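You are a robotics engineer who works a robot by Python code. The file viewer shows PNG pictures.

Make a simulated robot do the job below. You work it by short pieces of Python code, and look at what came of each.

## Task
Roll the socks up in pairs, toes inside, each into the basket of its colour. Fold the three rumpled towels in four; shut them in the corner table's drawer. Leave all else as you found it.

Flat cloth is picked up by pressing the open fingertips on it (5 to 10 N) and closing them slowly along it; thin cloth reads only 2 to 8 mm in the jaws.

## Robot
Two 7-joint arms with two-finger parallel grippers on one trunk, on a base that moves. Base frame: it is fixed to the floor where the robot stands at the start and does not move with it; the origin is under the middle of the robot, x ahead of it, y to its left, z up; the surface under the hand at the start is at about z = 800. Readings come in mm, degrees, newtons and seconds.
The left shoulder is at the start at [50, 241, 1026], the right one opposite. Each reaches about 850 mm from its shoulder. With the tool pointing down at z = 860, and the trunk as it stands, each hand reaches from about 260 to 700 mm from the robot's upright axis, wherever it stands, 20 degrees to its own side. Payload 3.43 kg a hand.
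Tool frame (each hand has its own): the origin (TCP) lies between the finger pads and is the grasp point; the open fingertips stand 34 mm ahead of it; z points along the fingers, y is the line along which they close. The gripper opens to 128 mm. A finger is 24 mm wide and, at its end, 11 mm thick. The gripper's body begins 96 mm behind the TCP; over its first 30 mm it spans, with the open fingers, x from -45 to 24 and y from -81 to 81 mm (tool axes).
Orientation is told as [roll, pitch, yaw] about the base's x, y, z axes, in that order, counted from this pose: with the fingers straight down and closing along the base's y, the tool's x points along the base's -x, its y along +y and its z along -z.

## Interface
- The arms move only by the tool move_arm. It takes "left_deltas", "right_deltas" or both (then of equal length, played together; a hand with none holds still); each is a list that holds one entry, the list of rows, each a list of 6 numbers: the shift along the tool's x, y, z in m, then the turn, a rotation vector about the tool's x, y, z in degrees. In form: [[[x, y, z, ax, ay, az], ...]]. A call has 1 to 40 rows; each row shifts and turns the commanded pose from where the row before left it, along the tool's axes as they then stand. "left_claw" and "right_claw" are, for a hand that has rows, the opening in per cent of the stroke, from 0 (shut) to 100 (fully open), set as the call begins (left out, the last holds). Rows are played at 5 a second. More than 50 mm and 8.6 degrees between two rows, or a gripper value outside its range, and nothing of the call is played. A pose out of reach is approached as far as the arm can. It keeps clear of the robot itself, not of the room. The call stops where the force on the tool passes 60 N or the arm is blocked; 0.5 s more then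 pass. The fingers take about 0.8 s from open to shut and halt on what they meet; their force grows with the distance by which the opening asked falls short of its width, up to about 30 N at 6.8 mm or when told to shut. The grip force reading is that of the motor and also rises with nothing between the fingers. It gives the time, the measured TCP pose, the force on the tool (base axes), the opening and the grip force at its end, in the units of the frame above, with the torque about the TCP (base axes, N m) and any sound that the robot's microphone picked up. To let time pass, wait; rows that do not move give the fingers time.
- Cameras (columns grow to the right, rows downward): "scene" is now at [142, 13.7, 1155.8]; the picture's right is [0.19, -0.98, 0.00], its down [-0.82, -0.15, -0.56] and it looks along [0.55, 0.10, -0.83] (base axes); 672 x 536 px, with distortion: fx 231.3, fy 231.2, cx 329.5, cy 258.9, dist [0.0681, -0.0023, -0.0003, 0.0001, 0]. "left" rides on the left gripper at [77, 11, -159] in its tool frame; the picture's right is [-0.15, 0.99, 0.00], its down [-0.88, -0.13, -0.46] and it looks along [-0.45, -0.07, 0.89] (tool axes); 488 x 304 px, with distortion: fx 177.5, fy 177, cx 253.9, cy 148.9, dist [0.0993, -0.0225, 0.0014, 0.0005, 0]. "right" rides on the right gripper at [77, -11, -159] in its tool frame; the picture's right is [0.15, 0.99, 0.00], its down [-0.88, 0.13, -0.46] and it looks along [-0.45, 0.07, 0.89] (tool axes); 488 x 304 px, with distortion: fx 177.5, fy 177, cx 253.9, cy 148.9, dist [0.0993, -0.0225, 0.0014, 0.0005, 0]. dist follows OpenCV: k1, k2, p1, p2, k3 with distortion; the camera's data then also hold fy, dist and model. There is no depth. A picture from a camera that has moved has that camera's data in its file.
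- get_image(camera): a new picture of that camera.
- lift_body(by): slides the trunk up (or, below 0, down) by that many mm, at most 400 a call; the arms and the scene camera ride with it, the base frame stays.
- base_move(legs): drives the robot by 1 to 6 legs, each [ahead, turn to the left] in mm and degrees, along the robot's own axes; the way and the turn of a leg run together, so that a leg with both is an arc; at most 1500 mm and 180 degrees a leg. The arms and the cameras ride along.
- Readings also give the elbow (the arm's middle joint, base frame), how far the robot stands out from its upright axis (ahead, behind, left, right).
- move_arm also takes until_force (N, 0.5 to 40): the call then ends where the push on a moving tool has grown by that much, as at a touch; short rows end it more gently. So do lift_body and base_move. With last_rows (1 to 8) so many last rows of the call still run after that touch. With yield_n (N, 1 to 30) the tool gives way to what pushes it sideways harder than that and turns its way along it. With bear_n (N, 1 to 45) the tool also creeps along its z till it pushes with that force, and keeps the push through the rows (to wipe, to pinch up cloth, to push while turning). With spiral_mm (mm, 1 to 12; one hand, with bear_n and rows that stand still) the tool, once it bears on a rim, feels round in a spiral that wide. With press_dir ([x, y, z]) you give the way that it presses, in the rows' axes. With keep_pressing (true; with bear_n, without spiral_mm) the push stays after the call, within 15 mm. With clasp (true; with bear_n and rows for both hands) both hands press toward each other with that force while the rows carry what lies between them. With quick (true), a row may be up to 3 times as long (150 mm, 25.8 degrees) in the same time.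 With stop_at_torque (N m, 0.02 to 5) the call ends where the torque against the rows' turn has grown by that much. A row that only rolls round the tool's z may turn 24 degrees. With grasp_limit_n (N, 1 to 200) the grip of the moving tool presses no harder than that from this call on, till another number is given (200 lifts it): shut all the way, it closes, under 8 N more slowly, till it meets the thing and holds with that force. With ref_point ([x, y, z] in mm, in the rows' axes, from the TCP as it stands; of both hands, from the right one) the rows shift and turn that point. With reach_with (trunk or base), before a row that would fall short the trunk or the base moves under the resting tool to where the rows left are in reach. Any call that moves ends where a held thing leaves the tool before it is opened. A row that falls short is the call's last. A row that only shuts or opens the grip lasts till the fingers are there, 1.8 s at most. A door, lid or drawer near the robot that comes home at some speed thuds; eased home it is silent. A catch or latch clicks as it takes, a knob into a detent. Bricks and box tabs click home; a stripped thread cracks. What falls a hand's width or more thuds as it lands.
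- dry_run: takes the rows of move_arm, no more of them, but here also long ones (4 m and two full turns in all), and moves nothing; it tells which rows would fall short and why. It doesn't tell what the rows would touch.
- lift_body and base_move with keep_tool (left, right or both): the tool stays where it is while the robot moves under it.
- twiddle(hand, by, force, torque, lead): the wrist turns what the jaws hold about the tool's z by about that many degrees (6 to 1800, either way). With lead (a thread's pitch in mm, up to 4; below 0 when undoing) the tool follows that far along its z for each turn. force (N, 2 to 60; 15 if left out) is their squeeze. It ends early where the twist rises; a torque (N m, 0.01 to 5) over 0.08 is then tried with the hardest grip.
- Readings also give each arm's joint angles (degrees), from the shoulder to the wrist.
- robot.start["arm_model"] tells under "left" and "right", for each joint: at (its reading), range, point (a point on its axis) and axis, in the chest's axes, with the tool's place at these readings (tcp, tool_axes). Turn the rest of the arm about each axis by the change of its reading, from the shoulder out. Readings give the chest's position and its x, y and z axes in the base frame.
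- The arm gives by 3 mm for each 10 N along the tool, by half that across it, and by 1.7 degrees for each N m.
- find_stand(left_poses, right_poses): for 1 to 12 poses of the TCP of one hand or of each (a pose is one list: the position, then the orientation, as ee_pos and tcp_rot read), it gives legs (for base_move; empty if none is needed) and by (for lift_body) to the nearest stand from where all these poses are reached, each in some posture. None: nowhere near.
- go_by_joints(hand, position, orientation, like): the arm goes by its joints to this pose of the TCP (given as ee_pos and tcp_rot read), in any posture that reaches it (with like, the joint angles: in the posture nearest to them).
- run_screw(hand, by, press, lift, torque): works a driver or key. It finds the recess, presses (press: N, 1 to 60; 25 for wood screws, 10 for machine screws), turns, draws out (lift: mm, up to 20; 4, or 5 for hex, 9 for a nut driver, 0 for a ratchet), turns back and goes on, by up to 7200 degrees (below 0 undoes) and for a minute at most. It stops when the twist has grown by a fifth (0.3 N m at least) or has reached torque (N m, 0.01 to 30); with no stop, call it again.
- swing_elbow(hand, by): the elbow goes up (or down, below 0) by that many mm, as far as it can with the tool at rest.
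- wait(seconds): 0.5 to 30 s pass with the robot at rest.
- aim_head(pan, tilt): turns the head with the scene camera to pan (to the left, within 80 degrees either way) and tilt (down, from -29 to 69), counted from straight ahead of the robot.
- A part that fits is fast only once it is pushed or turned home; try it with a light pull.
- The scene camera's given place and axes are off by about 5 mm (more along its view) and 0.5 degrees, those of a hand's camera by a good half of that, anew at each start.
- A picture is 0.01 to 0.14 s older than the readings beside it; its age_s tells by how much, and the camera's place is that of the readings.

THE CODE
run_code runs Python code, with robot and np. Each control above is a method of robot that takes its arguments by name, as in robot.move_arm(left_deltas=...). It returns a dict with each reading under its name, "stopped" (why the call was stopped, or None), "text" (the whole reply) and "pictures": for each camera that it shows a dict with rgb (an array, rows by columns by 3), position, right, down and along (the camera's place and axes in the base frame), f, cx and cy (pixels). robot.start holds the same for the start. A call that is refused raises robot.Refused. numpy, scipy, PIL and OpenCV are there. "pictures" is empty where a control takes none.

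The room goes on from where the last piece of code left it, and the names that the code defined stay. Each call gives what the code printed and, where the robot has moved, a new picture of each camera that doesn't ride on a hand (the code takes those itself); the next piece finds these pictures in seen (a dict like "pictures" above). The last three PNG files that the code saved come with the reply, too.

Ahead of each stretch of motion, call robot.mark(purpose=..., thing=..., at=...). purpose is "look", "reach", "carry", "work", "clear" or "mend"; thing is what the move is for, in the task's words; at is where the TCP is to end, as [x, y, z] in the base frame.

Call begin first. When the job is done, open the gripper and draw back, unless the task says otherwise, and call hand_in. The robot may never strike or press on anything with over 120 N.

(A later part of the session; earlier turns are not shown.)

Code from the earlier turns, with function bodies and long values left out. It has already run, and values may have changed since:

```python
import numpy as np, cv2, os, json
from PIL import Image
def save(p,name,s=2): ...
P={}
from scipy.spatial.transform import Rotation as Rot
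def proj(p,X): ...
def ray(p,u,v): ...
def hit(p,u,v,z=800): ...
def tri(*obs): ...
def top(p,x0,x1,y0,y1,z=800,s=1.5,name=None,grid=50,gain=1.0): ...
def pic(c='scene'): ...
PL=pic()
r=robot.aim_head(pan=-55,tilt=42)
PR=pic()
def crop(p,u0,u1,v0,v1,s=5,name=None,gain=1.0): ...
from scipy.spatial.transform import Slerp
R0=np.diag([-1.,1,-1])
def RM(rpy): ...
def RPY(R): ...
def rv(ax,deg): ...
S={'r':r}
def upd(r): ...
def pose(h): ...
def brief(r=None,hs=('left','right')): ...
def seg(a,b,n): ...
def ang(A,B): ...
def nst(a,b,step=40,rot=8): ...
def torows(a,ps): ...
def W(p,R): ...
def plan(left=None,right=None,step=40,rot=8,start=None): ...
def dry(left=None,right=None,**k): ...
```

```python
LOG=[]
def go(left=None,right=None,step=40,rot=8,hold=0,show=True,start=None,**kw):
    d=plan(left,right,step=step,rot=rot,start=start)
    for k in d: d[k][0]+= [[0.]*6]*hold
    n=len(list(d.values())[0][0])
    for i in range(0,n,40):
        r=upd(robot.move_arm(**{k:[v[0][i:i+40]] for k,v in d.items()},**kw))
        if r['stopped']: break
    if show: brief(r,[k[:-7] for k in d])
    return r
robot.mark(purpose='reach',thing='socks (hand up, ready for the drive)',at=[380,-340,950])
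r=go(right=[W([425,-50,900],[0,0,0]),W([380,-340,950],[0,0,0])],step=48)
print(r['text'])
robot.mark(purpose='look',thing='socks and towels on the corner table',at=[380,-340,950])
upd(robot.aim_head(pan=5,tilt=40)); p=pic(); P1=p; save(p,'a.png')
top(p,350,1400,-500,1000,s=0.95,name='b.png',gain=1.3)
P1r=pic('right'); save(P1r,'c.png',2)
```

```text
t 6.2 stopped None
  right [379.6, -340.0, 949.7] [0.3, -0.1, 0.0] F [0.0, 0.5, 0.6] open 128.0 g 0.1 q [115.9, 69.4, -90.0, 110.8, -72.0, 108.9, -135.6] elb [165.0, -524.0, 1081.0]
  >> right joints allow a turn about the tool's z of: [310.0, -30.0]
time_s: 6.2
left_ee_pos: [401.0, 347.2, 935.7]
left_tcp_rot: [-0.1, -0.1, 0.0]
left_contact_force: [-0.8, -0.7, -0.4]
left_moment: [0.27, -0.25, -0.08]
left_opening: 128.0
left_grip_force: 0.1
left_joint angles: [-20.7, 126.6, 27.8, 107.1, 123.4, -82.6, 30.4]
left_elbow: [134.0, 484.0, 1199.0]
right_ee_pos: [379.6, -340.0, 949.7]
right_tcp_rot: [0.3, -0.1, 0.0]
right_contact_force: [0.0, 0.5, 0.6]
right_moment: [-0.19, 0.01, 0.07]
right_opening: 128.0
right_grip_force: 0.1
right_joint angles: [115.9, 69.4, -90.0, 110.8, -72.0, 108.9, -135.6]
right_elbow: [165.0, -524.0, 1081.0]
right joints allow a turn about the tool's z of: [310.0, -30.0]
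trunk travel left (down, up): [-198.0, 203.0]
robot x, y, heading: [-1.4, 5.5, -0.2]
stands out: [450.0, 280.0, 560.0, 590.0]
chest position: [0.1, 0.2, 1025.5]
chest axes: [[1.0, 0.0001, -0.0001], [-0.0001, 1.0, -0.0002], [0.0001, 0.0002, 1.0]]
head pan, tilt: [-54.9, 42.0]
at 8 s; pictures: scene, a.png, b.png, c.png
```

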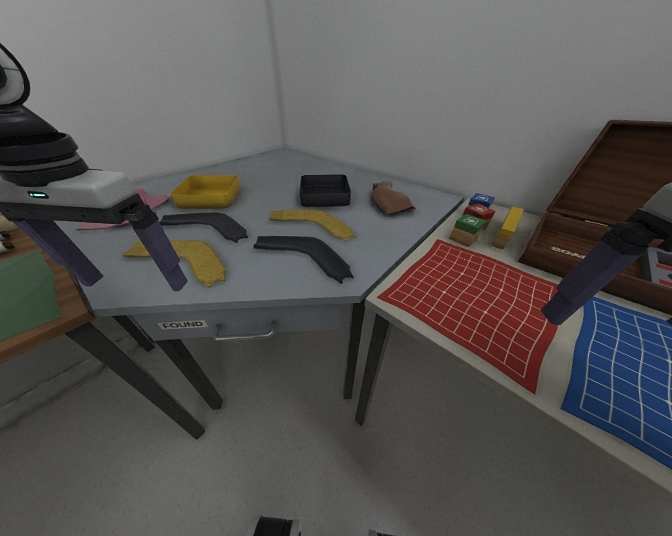

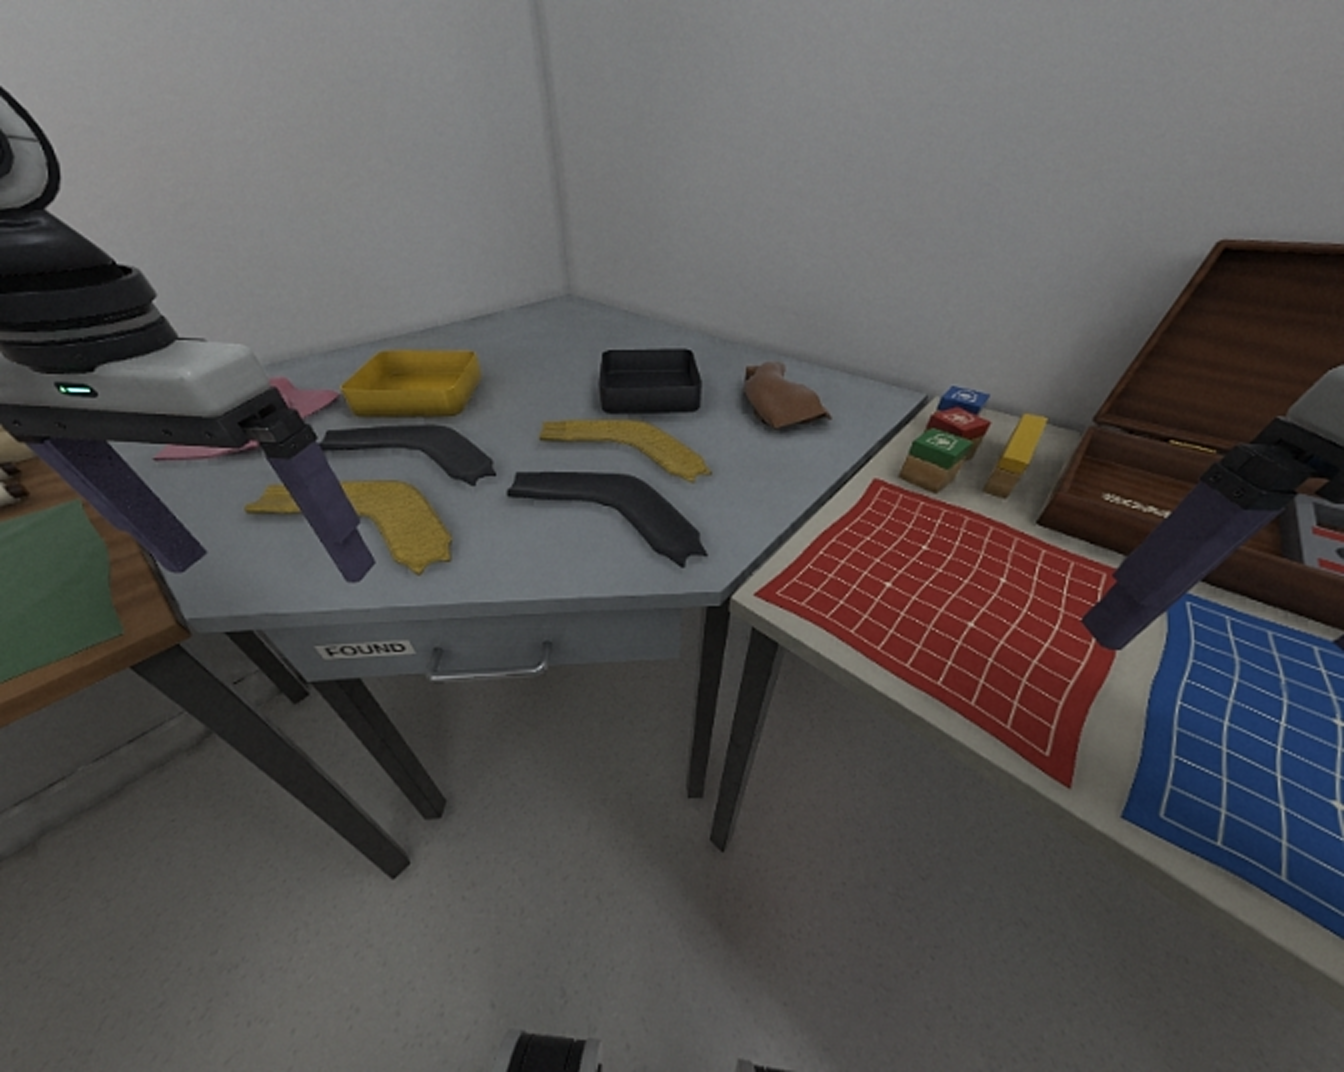

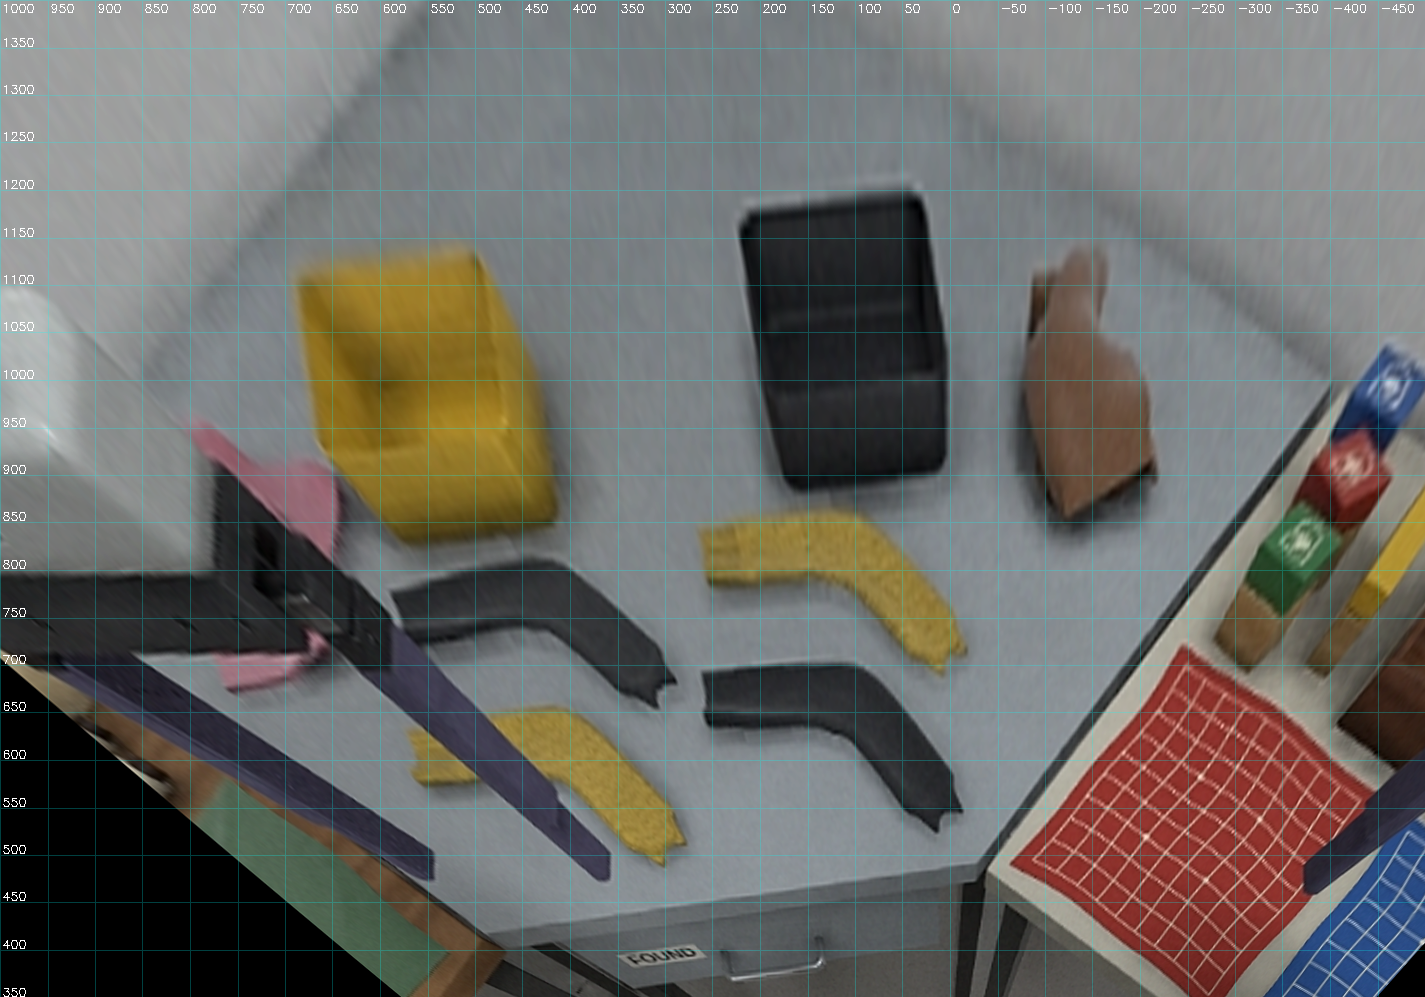

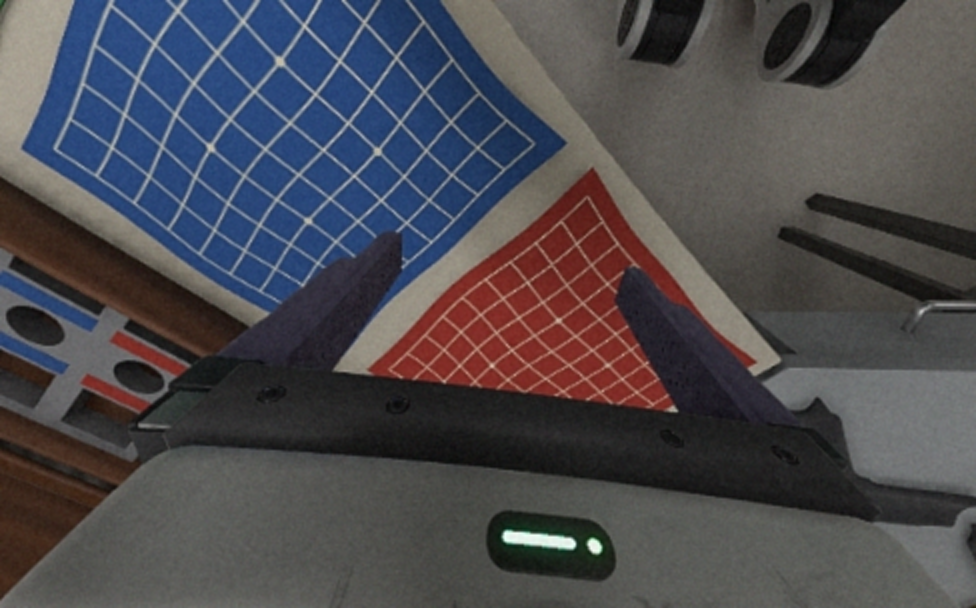

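```python
crop(PR,370,530,140,260,s=8,name='a.png',gain=1.3)
top(PR,-700,900,-1300,0,s=0.75,name='b.png',grid=100,gain=1.2)
print(tri((P1,277,517),(P1r,405,42),(P['left'],172,22)))
print(tri((P1,385,534),(P1r,328,32),(P['left'],100,32)))
print(P1['position'])
```

```text
(array([202.55563811, 124.17520638, 410.18896137]), [2.8, 2.3, 1.0])
(array([ 200.35328893, -113.53487959,  384.91078397]), [6.2, 4.2, 4.2])
[ 157.5    7.8 1178.2]
at 8 s; pictures: a.png, b.png
```

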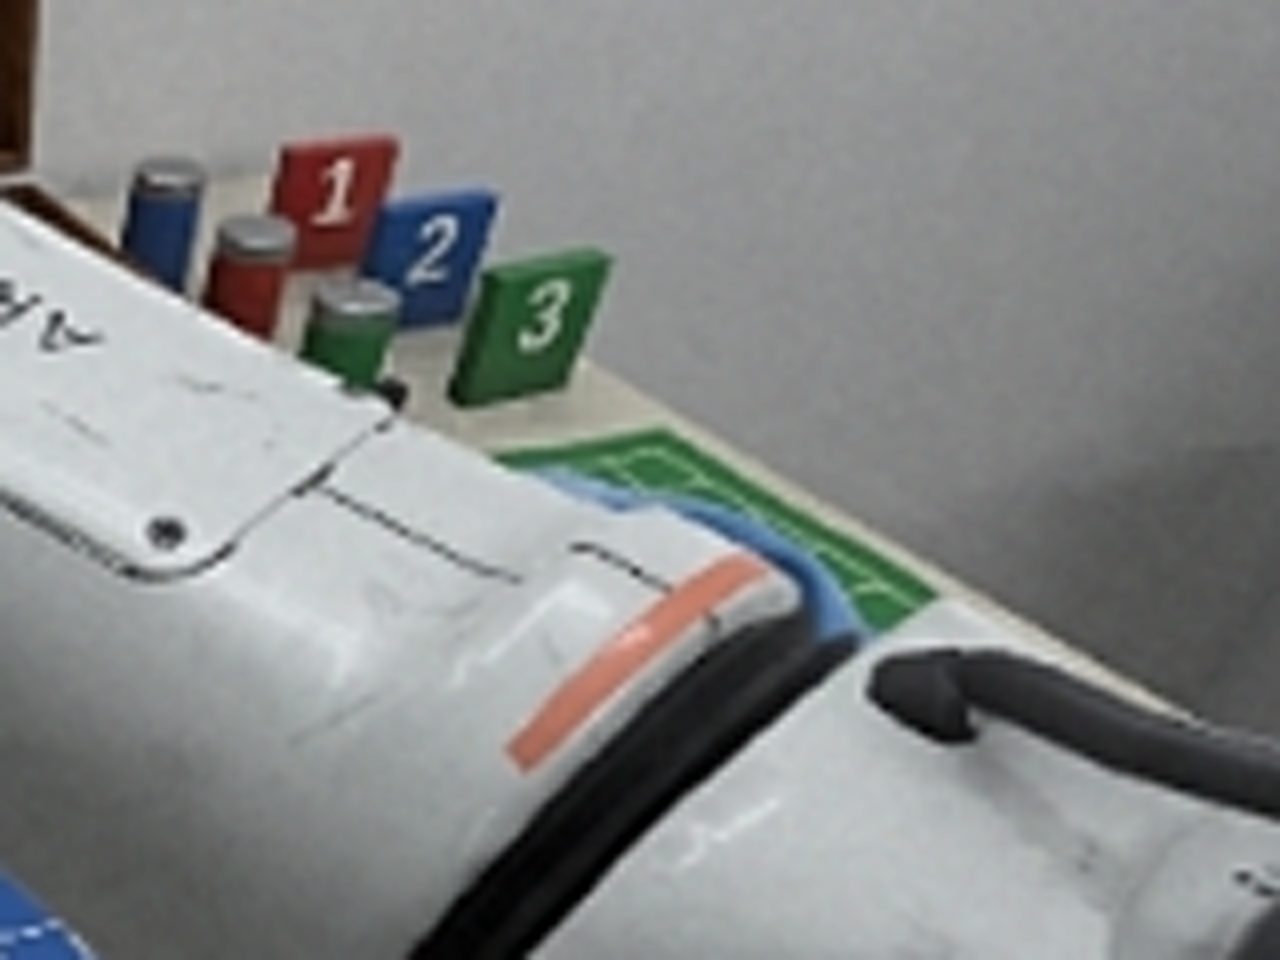

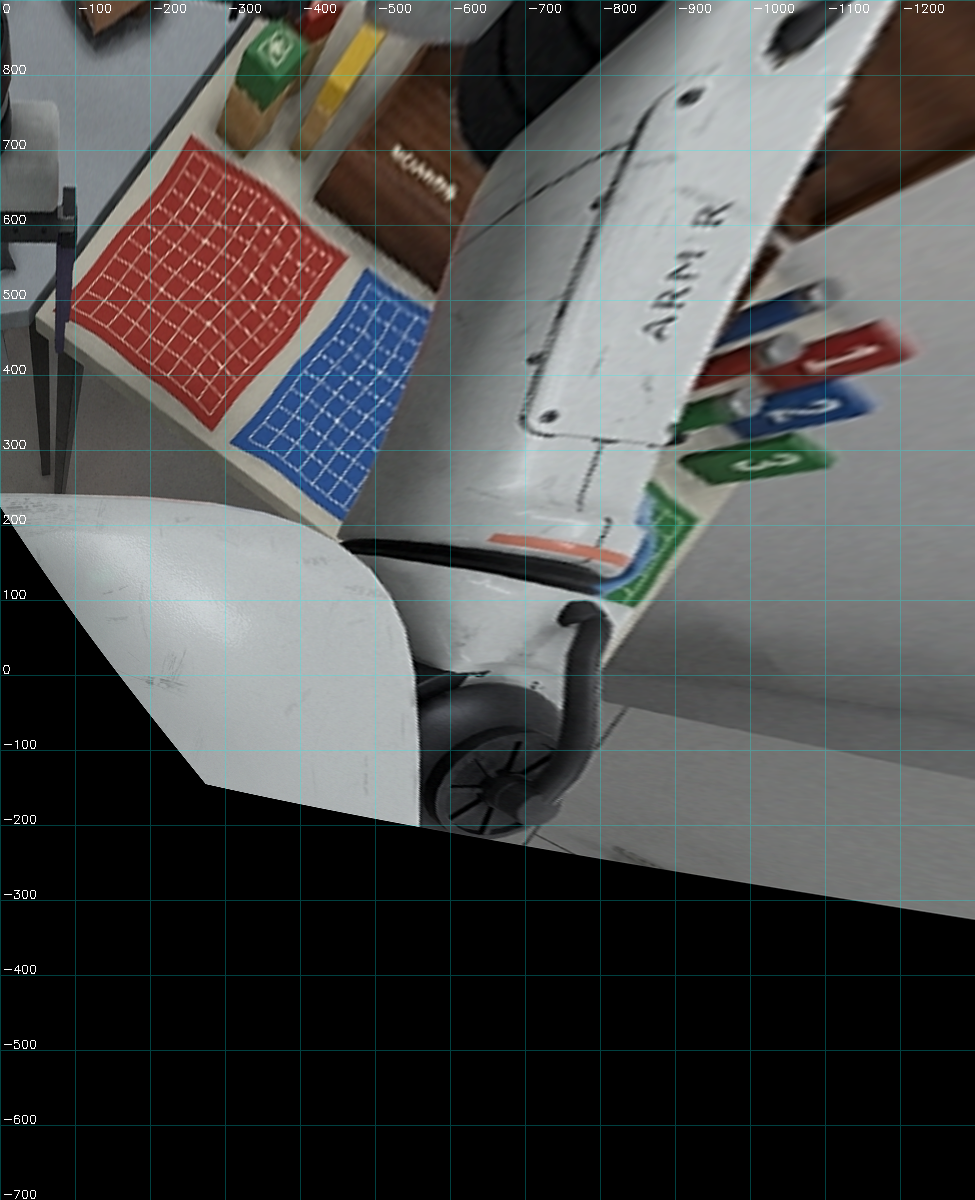

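```python
from scipy.optimize import least_squares
def base(): return np.array(S['r']['robot x, y, heading'],float)
def simlegs(b,legs):
    x,y,h=b;h=np.radians(h)
    for a,t in legs:
        t=np.radians(t); c=a*np.sinc(t/2/np.pi); x+=c*np.cos(h+t/2); y+=c*np.sin(h+t/2); h+=t
    return np.array([x,y,np.degrees(h)])
def legs_to(tg,a1=50,a3=50):
    b=base(); tg=np.array(tg,float); d=tg[:2]-b[:2]
    sg=np.sign(a1) if a1 else 1
    th0=(np.degrees(np.arctan2(sg*d[1],sg*d[0]))-b[2]+180)%360-180
    f=lambda z:[[a1,z[0]],[z[1],0],[a3,tg[2]-b[2]-z[0]]]
    s=least_squares(lambda z:(simlegs(b,f(z))-tg)[:2],[th0,sg*np.linalg.norm(d)-a1-a3])
    return [[round(float(a),1),round(float(t),1)] for a,t in f(s.x)]
L=legs_to([225,160,8.2],50,50); print(L)
robot.mark(purpose='reach',thing='socks',at=[650,-120,950])
r=upd(robot.base_move(legs=L)); brief(); print(base())
upd(robot.aim_head(pan=0,tilt=45)); p=pic(); P2=p; save(p,'a.png')
top(p,380,1200,-300,900,s=1.2,name='b.png',gain=1.3)
```

```text
[[50.0, 41.0], [179.2, 0.0], [50.0, -32.6]]
t 13.2 stopped None
  left [556.0, 570.6, 935.5] [-0.1, -0.1, 9.7] F [-1.9, 0.5, 0.2] open 128.0 g 0.0 q [-20.7, 126.7, 27.8, 107.1, 123.4, -82.5, 30.4] elb [270.0, 660.9, 1199.0]
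  right [649.7, -110.2, 949.9] [0.1, 0.0, 9.6] F [0.8, -0.4, 1.7] open 128.0 g 0.0 q [115.9, 69.3, -89.9, 110.8, -72.1, 109.1, -135.4] elb [470.0, -327.0, 1082.0]
[222.6 165.4   9.7]
at 14 s; pictures: scene, a.png, b.png
```

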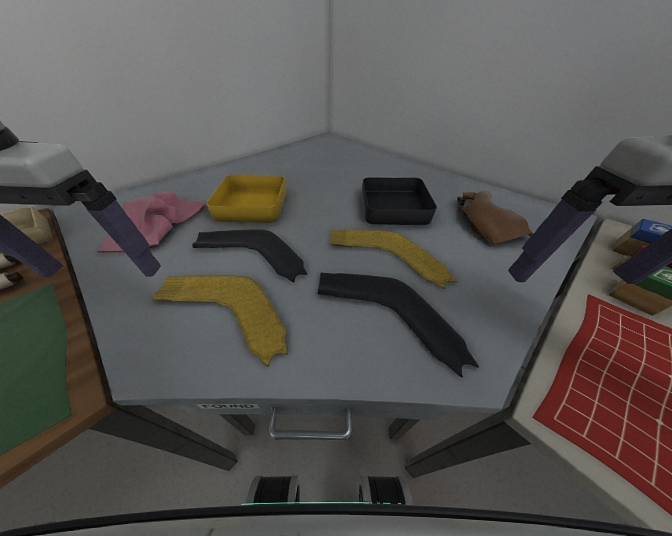

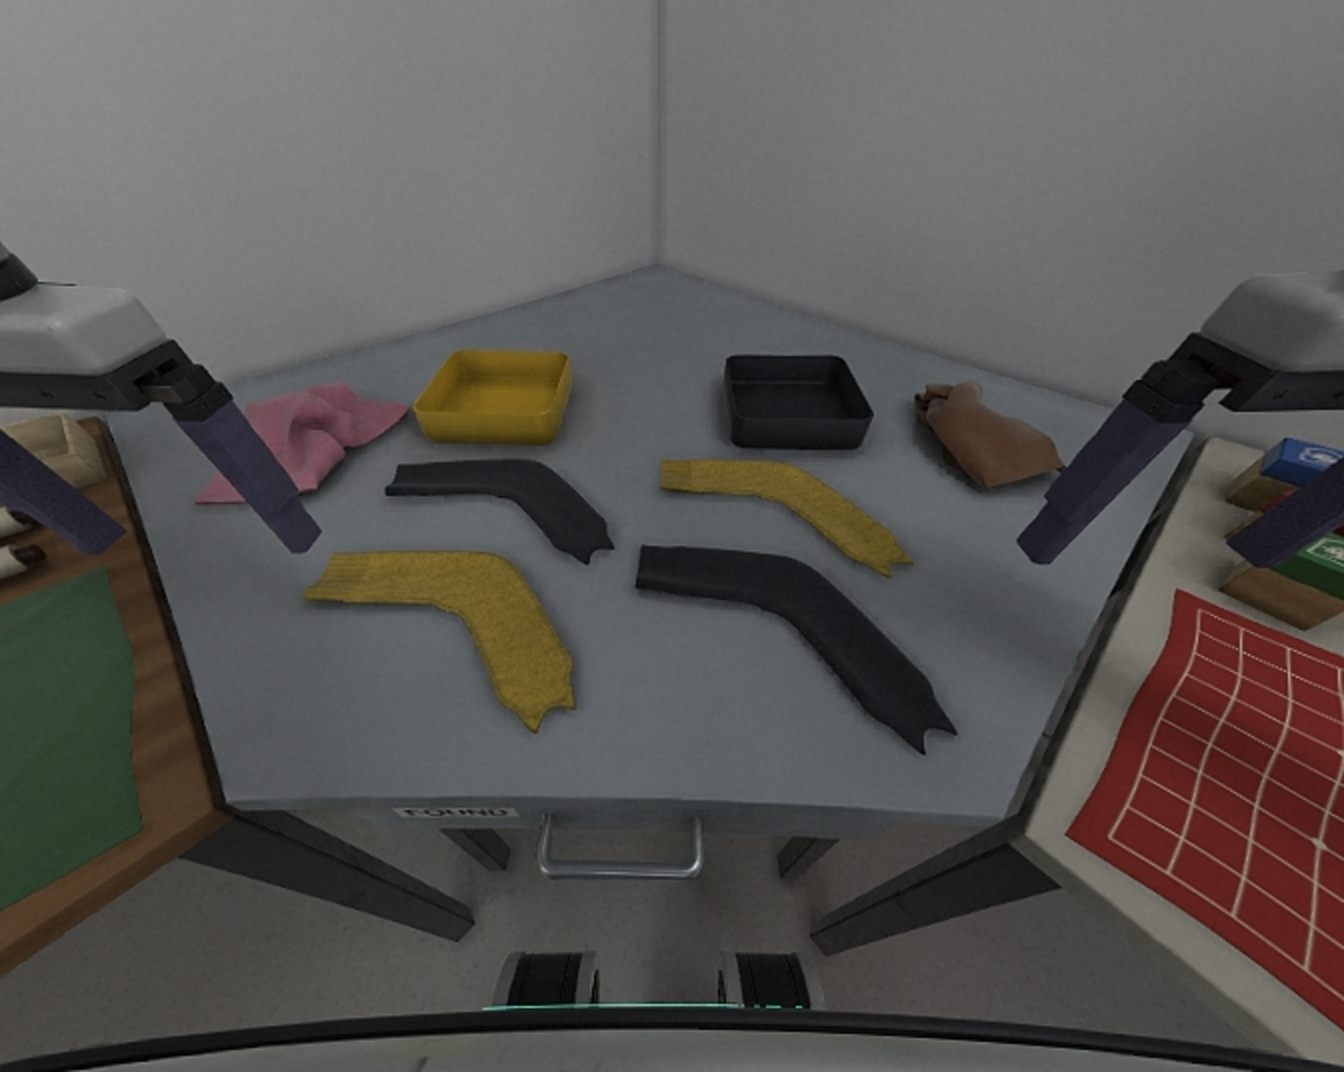

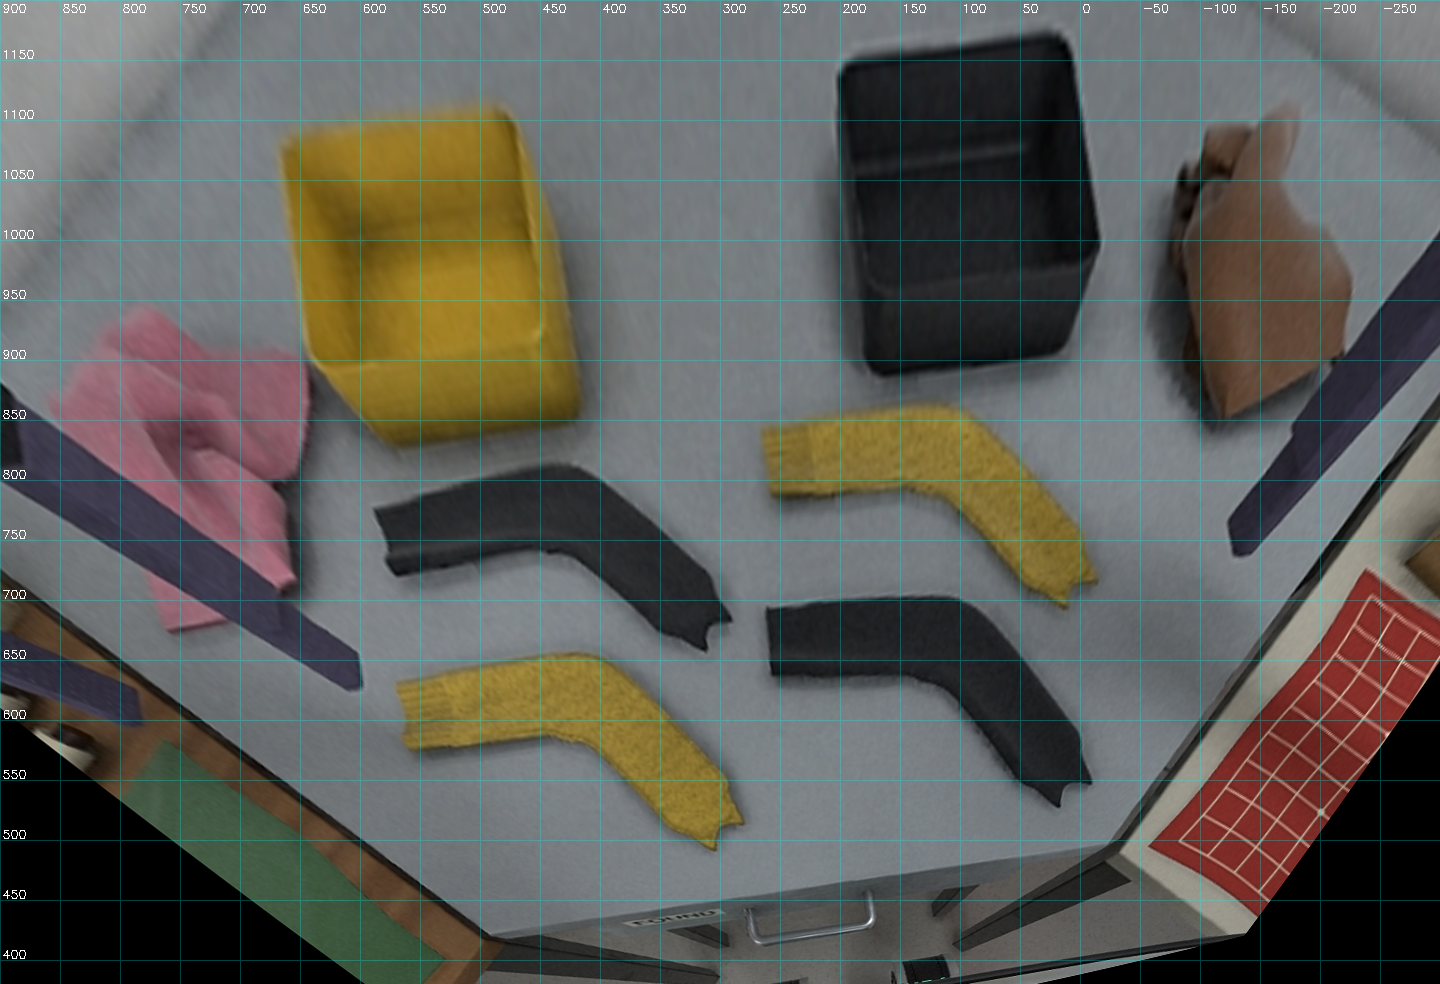

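```python
def avg(c='scene',n=6):
    ps=[pic(c) for i in range(n)]; p=dict(ps[0]); p['rgb']=np.mean([q['rgb'] for q in ps],0).round().astype(np.uint8); return p
P2=avg()
crop(P2,140,490,215,390,s=4,name='a.png',gain=1.6)
top(P2,470,890,-40,620,z=803,s=2.2,name='b.png',gain=1.6)
AM=robot.start['arm_model']
def fk(h,q,allp=False):
    m=AM[h]; R=np.eye(3); t=np.zeros(3); pts=[];axs=[]
    for i in range(7):
        a=np.array(m['axis'][i]);a=a/np.linalg.norm(a);p=np.array(m['point'][i])
        pts.append(R@p+t);axs.append(R@a)
        Ri=Rot.from_rotvec(a*np.radians(q[i]-m['at'][i])).as_matrix()
        t=t+R@(p-Ri@p); R=R@Ri
    P_=R@np.array(m['tcp'])+t; T=R@np.array(m['tool_axes']).T
    return (P_,T,np.array(pts),np.array(axs)) if allp else (P_,T)
def chest(): return np.array(S['r']['chest position'],float),np.array(S['r']['chest axes'],float).T
def ik(h,w,q0,ch=None,it=60,marg=2,qref=None):
    c,C=ch or chest(); p=C.T@(w[0]-c); T=C.T@w[1]
    lim=np.array(AM[h]['range']); lo=lim[:,0]+marg; hi=lim[:,1]-marg
    q=np.clip(np.array(q0,float),lo,hi)
    for i in range(it):
        P_,T_,pts,axs=fk(h,q,True)
        e=np.r_[(p-P_)/300,Rot.from_matrix(T@T_.T).as_rotvec()]
        if np.linalg.norm(e)<2e-4: break
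        J=np.r_[np.cross(axs,P_-pts).T/300,axs.T]
        w_=np.ones(7)
        for k in range(3):
            Jw=J*w_; dq=w_*(Jw.T@np.linalg.solve(Jw@Jw.T+1e-3*np.eye(6),e))
            bad=((q<=lo+1e-6)&(dq<0))|((q>=hi-1e-6)&(dq>0))
            if not bad.any(): break
            w_[bad]=0
        dq=np.degrees(dq); dq*=min(1,15/max(1e-9,np.abs(dq).max())); q=np.clip(q+dq,lo,hi)
    P_,T_=fk(h,q)
    return q,np.linalg.norm(p-P_),ang(T,T_)
def Q(h): return np.array(S['r'][h+'_joint angles'],float)
c,C=chest()
for h in('left','right'):
    a,b=fk(h,Q(h)); print(c+C@a,RPY(C@b),pose(h)[0])
print(c,P2['position'])
for nm,h,w in[('ycuff','left',W([818,230,836],[0,0,5])),('ytoe','right',W([735,22,836],[0,0,-50])),('ycuff2','left',W([608,535,836],[0,0,5])),('ytoe2','right',W([530,318,836],[0,0,-50])),
   ('bcuff','left',W([757,555,836],[0,0,12])),('btoe','right',W([693,328,836],[0,0,-45])),('bcuff2','left',W([668,228,836],[0,0,3])),('btoe2','right',W([565,28,836],[0,0,-52]))]:
    q,e,a=ik(h,w,Q(h)); print(nm,q.round(),round(e,1),round(a,1))
```

```text
[556.0518997  570.5981439  935.55269275] [-0.18717046 -0.05783108  9.6562572 ] [556.1 570.7 935.5]
[ 649.597125   -110.07554665  949.90509255] [ 0.07561521 -0.05063603  9.59811644] [ 649.6 -110.2  949.9]
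[ 218.7  161.5 1025.5] [ 370.6  187.4 1170.5]
ycuff [-64. 145.  66. 100. 108. -58.  54.] 159.0 20.6
ytoe [ 103.   44. -100.   96.  -81.   89.  -70.] 0.0 0.0
ycuff2 [-41. 136.  31. 105. 120. -65.  31.] 0.0 0.0
ytoe2 [109.  -5. -99.  93. -71.  79. -25.] 0.0 0.0
bcuff [-64. 145.  51.  68. 119. -75.  25.] 17.6 2.6
btoe [ 102.   -8. -100.   58.  -74.   87.  -61.] 0.0 0.0
bcuff2 [-64. 145.  70. 113. 107. -65.  66.] 95.8 13.2
btoe2 [109.  54. -99. 133. -78.  87. -40.] 0.0 0.0
at 14 s; pictures: a.png, b.png
```

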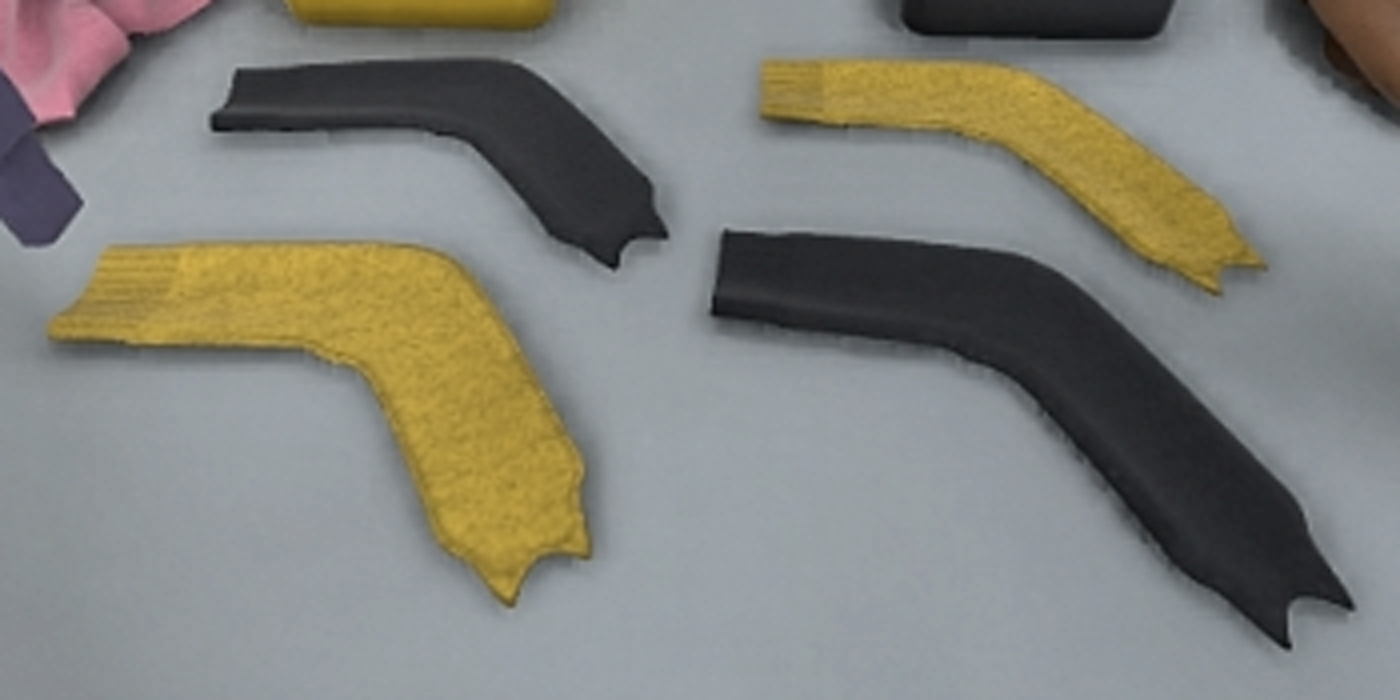

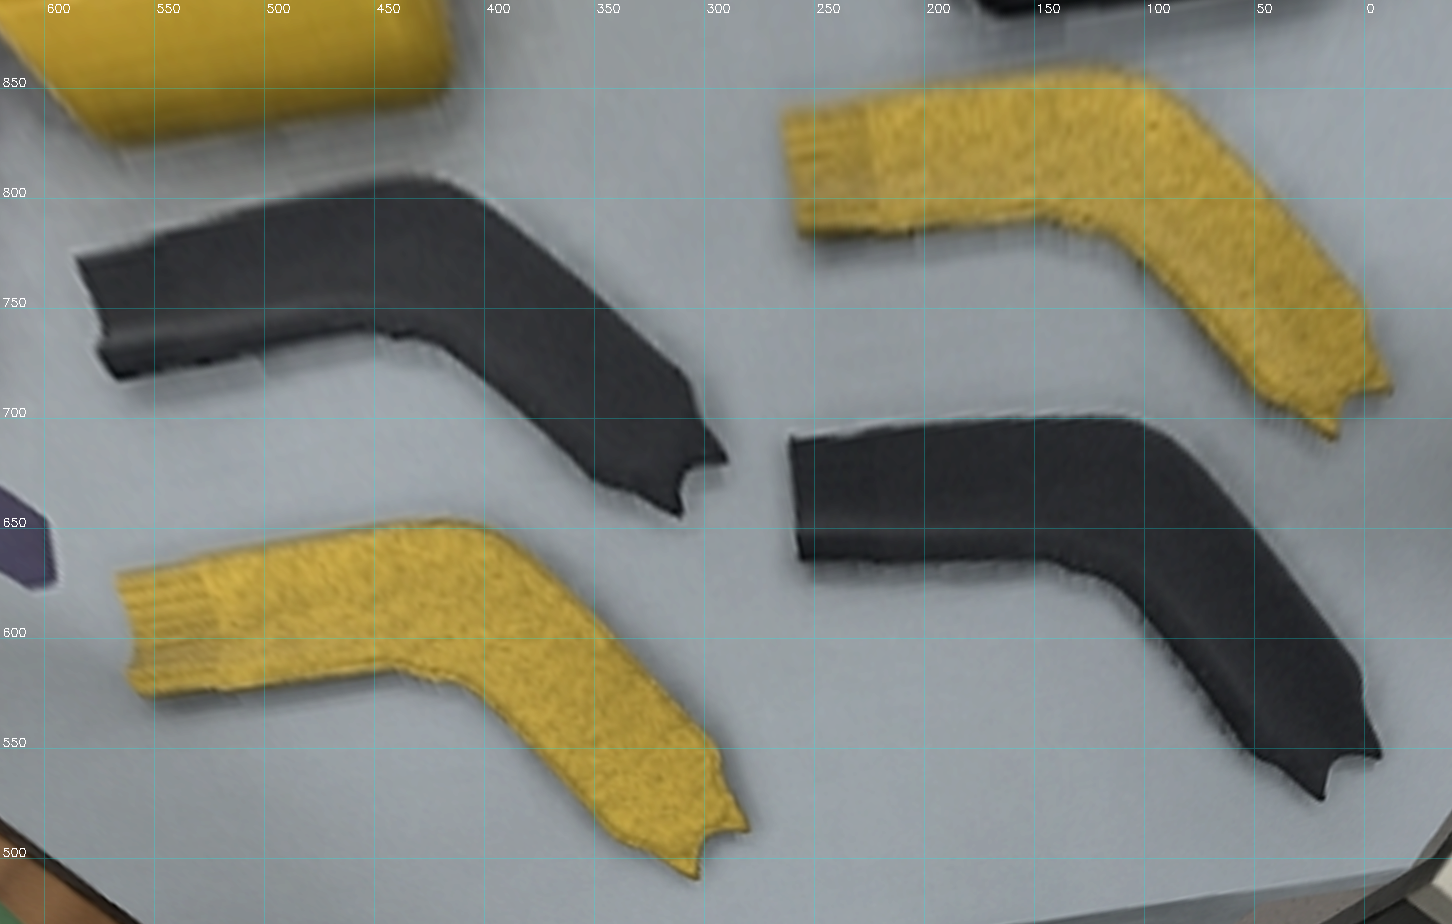

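```python
rng=np.random.default_rng(0)
def margin(h,q):
    lim=np.array(AM[h]['range']); return np.minimum(q-lim[:,0],lim[:,1]-q)
def elbow(h,q,ch=None):
    c,C=ch or chest(); return c+C@fk(h,q,True)[2][3]
def sols(h,w,n=60,ch=None):
    lim=np.array(AM[h]['range']); out=[]
    for i in range(n):
        q,e,a=ik(h,w,rng.uniform(lim[:,0],lim[:,1]),ch=ch)
        if e<1 and a<.5: out.append(q)
    out.sort(key=lambda q:-margin(h,q).min()); return out
def TR(yaw,pitch=0,roll=0):
    # yaw about z, then lean: pitch>0 puts the tips ahead of the wrist; roll>0 puts the tips to the left of the wrist
    return rv([0,0,1],yaw)@rv([0,1,0],-pitch)@rv([1,0,0],roll)@R0
print(TR(0,20)[:,2],TR(0,0,20)[:,2])
for nm,h,w in[('ycuff','left',W([812,230,836],TR(5,12))),('ycuff2','left',W([608,535,836],TR(5))),('bcuff2','left',W([668,228,836],TR(3)))]:
    print(nm)
    for q in sols(h,w,50)[:10]: print('  ',q.round(),elbow(h,q).round())
r=robot.dry_run(**plan(left=[W([812,230,880],TR(5,12))])); print(r['text'])
```

```text
[ 0.34202014  0.         -0.93969262] [ 0.          0.34202014 -0.93969262]
ycuff
   [ 94.  -3. -88.  51.  83. -86.  50.] [ 537.  423. 1047.]
   [ 94.  -3. -88.  51.  82. -86.  50.] [ 537.  423. 1046.]
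   [  91.   -3.  -82.   51. -104.   89. -131.] [ 538.  422. 1033.]
   [  91.   -3.  -81.   51. -104.   89. -131.] [ 538.  422. 1032.]
   [ 88.  -4. -75.  51.  70. -92.  48.] [ 538.  419. 1019.]
   [ 104.   -5. -110.   51.  -75.   75. -131.] [ 531.  414. 1094.]
   [ 106.   -5. -113.   51.  109.  -74.   49.] [ 529.  411. 1101.]
   [ 83.  -6. -65.  51.  59. -97.  46.] [537. 411. 996.]
   [  82.   -6.  -63.   51. -123.   98. -134.] [536. 408. 992.]
   [ 111.   -8. -126.   51.  -57.   68. -134.] [ 522.  396. 1124.]
ycuff2
   [ 115.   58. -114.  105.  -78.   85. -141.] [ 349.  685. 1095.]
   [ 112.   59. -109.  105.  -79.   87. -141.] [ 349.  687. 1085.]
   [ 119.   57. -119.  105.  -76.   82. -142.] [ 348.  682. 1107.]
   [ 122.   56. -123.  105.  -74.   81. -142.] [ 348.  679. 1116.]
   [  98.   60.  -92.  105.  -85.   94. -140.] [ 352.  691. 1050.]
   [ 125.   55. -127.  105.  107.  -79.   37.] [ 348.  676. 1126.]
   [-44. 132.  37. 105. 115. -70.  34.] [ 350.  655. 1168.]
   [-42. 134.  34. 105. 117. -67.  32.] [ 351.  648. 1178.]
   [ 131.   52. -135.  105.  111.  -74.   36.] [ 348.  667. 1146.]
   [ -39.  138.   27.  105.  -57.   63. -150.] [ 353.  632. 1199.]
bcuff2
   [103.   9. -99.  85. 104. -85.  67.] [ 519.  488. 1095.]
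   [102.   9. -98.  85. 103. -86.  67.] [ 520.  489. 1090.]
   [ 117.    5. -117.   85.  121.  -71.   61.] [ 502.  462. 1161.]
   [  93.   10.  -85.   85.  -88.   96. -111.] [ 526.  491. 1042.]
   [  86.    9.  -76.   85.  -96.  103. -112.] [ 528.  486. 1007.]
   [  85.    8.  -75.   85.  -97.  104. -112.] [ 528.  485. 1002.]
   [ 131.   -6. -137.   85.  -33.   58. -133.] [ 472.  403. 1217.]
   [  83.    8.  -72.   85.  -99.  106. -112.] [527. 482. 993.]
   [  82.    7.  -71.   85. -100.  107. -112.] [527. 480. 987.]
   [  79.    6.  -67.   85.   76. -110.   67.] [527. 475. 974.]
left hand would fall short: row 6, 7, 8, 9, 10, 11 (row 6: joint 1, 2 at its end (1 is at the shoulder); short by 11.0 mm and 0.0 degrees; another posture of the arm reaches the last pose; with reach_with the robot looks for a place from which the rows are in reach)
at 14 s; pictures: scene
```

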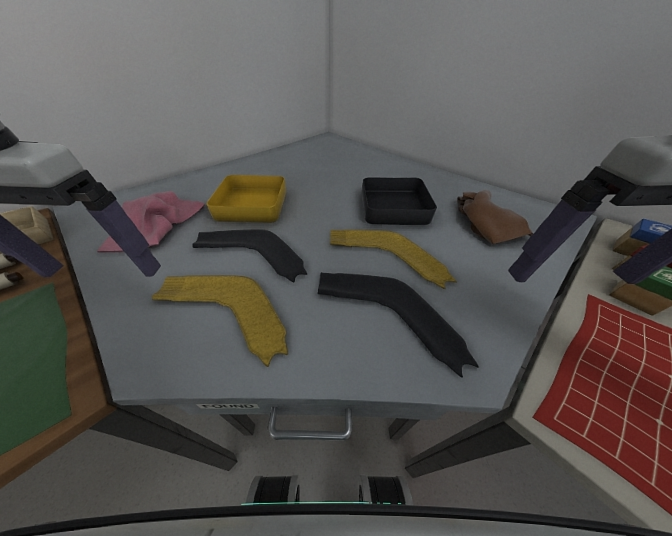

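```python
wL=W([800,240,915],TR(5.7,7))
q1,e,a=ik('left',wL,[100,0,-98,50,95,-85,50]); print(q1.round(),e,a,elbow('left',q1))
q0=Q('left'); c,C=chest()
for t in np.linspace(0,1,11):
    q=q0+(q1-q0)*t; a,b=fk('left',q); print((c+C@a).round(),(C@b)[:,2].round(2),elbow('left',q).round())
dry(right=[W([730,23,900],TR(-51)),W([730,23,836],TR(-51)),W([700,100,950],TR(-51)),W([560,310,950],TR(-48)),W([527,316,840],TR(-48))])
```

```text
[105.  -6. -94.  42.  99. -93.  44.] 0.005611977821035142 0.0007481023122015286 [ 527.81678708  407.87442537 1105.10564515]
[556. 571. 936.] [ 0. -0. -1.] [ 270.  662. 1199.]
[548. 645. 936.] [ 0.13 -0.14 -0.98] [ 217.  692. 1149.]
[543. 688. 905.] [ 0.24 -0.29 -0.93] [ 192.  711. 1083.]
[557. 691. 854.] [ 0.3  -0.44 -0.85] [ 200.  717. 1013.]
[596. 654. 807.] [ 0.29 -0.58 -0.76] [240. 709. 953.]
[648. 585. 779.] [ 0.22 -0.69 -0.69] [303. 689. 917.]
[699. 496. 775.] [ 0.09 -0.73 -0.68] [377. 654. 910.]
[737. 407. 791.] [-0.03 -0.68 -0.73] [447. 607. 934.]
[763. 330. 819.] [-0.09 -0.53 -0.84] [501. 548. 981.]
[782. 275. 858.] [-0.04 -0.29 -0.96] [ 529.  481. 1043.]
[800. 240. 915.] [ 0.12  0.01 -0.99] [ 528.  408. 1105.]
every row is in reach
at 14 s; pictures: scene
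```

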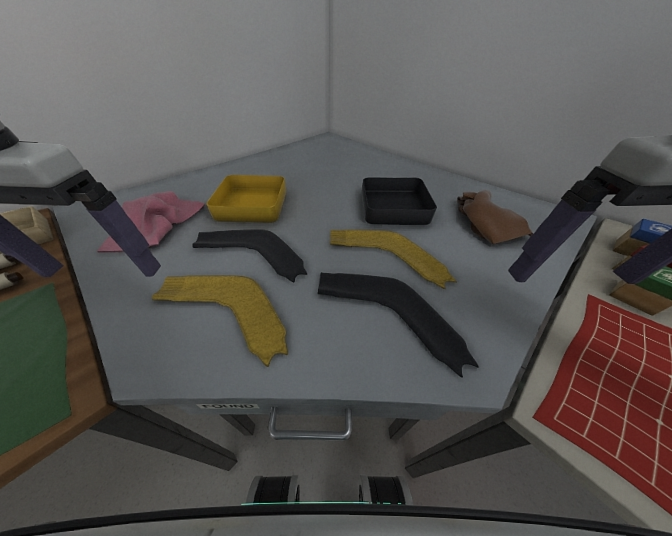

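```python
q0=Q('left'); c,C=chest()
best=[]
for pos in [(620,450,1000),(600,500,1050),(650,400,1050),(560,570,1000),(680,380,1020),(700,330,1000),(600,480,1000)]:
  for g in ([130,40,-135,90,110,-70,40],[160,40,-145,90,130,-60,40],[100,50,-95,100,100,-90,40]):
    q1,e,a=ik('left',W(pos,TR(7,5)),g)
    path=np.array([c+C@fk('left',q0+(q1-q0)*t)[0] for t in np.linspace(0,1,21)])
    print(pos,q1.round(),round(e,1),'zmin',path[:,2].min().round(),path[path[:,2].argmin()].round(),'ymax',path[:,1].max().round())
```

```text
(620, 450, 1000) [ 145.   39. -126.   98.  127.  -86.   43.] 0.0 zmin 902.0 [554. 572. 902.] ymax 637.0
(620, 450, 1000) [ 155.   31. -142.   98.  138.  -77.   35.] 0.0 zmin 899.0 [555. 561. 899.] ymax 628.0
(620, 450, 1000) [ 117.   45.  -87.   98.  109. -105.   54.] 0.0 zmin 906.0 [538. 604. 906.] ymax 648.0
(600, 500, 1050) [ 151.   44. -127.   94.  128.  -95.   36.] 0.0 zmin 916.0 [541. 595. 916.] ymax 646.0
(600, 500, 1050) [ 161.   36. -144.   94.  138.  -87.   28.] 0.0 zmin 908.0 [542. 584. 908.] ymax 637.0
(600, 500, 1050) [ 123.   50.  -86.   94.  111. -113.   46.] 0.0 zmin 929.0 [526. 626. 929.] ymax 657.0
(650, 400, 1050) [ 143.   27. -121.   84.  132.  -91.   43.] 0.0 zmin 910.0 [558. 593. 910.] ymax 641.0
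(650, 400, 1050) [ 152.   21. -136.   84.  144.  -84.   35.] 0.0 zmin 906.0 [568. 563. 906.] ymax 632.0
(650, 400, 1050) [ 121.   32.  -86.   84.  111. -109.   54.] 0.0 zmin 913.0 [566. 599. 913.] ymax 655.0
(560, 570, 1000) [ 156.   59. -134.  104.  119.  -95.   32.] 0.0 zmin 905.0 [520. 607. 905.] ymax 656.0
(560, 570, 1000) [ 163.   55. -145.  104.  124.  -90.   28.] 0.0 zmin 899.0 [532. 584. 899.] ymax 650.0
(560, 570, 1000) [ 120.   66.  -87.  104.  107. -112.   39.] 0.0 zmin 924.0 [507. 630. 924.] ymax 663.0
(680, 380, 1020) [ 138.   23. -121.   81.  130.  -87.   44.] 0.0 zmin 893.0 [585. 566. 893.] ymax 643.0
(680, 380, 1020) [ 146.   17. -136.   81.  143.  -80.   36.] 0.0 zmin 892.0 [577. 561. 892.] ymax 633.0
(680, 380, 1020) [ 117.   28.  -88.   81.  108. -105.   53.] 0.0 zmin 892.0 [579. 598. 892.] ymax 660.0
(700, 330, 1000) [ 134.   15. -119.   76.  130.  -85.   47.] 0.0 zmin 883.0 [599. 556. 883.] ymax 643.0
(700, 330, 1000) [ 142.    9. -133.   76.  144.  -78.   40.] 0.0 zmin 884.0 [588. 554. 884.] ymax 633.0
(700, 330, 1000) [ 115.   20.  -88.   76.  107. -102.   56.] 0.0 zmin 876.0 [596. 585. 876.] ymax 661.0
(600, 480, 1000) [ 148.   45. -128.  102.  125.  -88.   41.] 0.0 zmin 904.0 [542. 581. 904.] ymax 639.0
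(600, 480, 1000) [ 159.   36. -145.  102.  136.  -78.   33.] 0.0 zmin 900.0 [545. 568. 900.] ymax 630.0
(600, 480, 1000) [ 118.   51.  -87.  102.  109. -107.   51.] 0.0 zmin 912.0 [535. 597. 912.] ymax 648.0
at 14 s; pictures: none, as the robot has not moved
```

```python
w=W([660,390,1020],TR(7,5)); q1,e,a=ik('left',w,[122,30,-95,85,112,-100,50]); print(q1.round(),e)
robot.mark(purpose='reach',thing='far yellow sock',at=[815,233,838])
r=upd(robot.go_by_joints(hand='left',position=w[0].tolist(),orientation=RPY(w[1]).tolist(),like=q1.tolist())); brief()
if not r['stopped']:
    go(left=[W([790,255,910],TR(5.7,7)),W([811,233,870],TR(5.7,7))],right=[W([720,5,910],TR(-42)),W([730,23,870],TR(-51))],left_claw=28,right_claw=28,step=45)
    P3=avg();P3l=avg('left',3);P3r=avg('right',3)
    save(P3,'a.png'); 
    Image.fromarray(np.vstack([crop(P3l,0,488,0,304,2.5,gain=1.3),crop(P3r,0,488,0,304,2.5,gain=1.3)])).save('b.png')
    Image.fromarray(np.hstack([top(q,620,900,-60,320,z=803,s=1.6,gain=1.3) for q in (P2,P3l,P3r)])).save('c.png')
```

```text
[ 123.   31.  -95.   86.  114. -101.   54.] 8.54006975895475e-05
t 19.4 stopped None
  left [660.2, 389.9, 1019.4] [-0.2, -4.8, 6.8] F [-1.7, -0.3, 0.9] open 128.0 g 0.1 q [120.3, 31.6, -91.1, 86.3, 111.5, -103.0, 54.3] elb [437.0, 591.0, 1164.0]
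  right [649.5, -110.3, 950.1] [0.1, 0.0, 9.6] F [0.5, 0.2, 0.3] open 128.0 g 0.0 q [115.9, 69.3, -89.9, 110.8, -72.1, 109.1, -135.4] elb [470.0, -327.0, 1082.0]
t 21.8 stopped None
  left [811.8, 233.6, 869.8] [0.4, -7.1, 5.8] F [-0.7, -1.1, 0.6] open 35.6 g 0.0 q [101.2, -8.3, -96.9, 38.8, 98.5, -88.4, 42.9] elb [533.0, 394.0, 1082.0]
  right [730.2, 23.6, 869.7] [-0.2, 0.0, -50.7] F [0.3, 0.5, 0.0] open 35.6 g 0.1 q [106.5, 43.9, -98.2, 95.6, -77.8, 92.4, -68.6] elb [567.0, -228.0, 1090.0]
  >> left joints allow a turn about the tool's z of: [210.0, -130.0] | right joints allow a turn about the tool's z of: [240.0, -100.0]
at 22 s; pictures: scene, a.png, b.png, c.png
```

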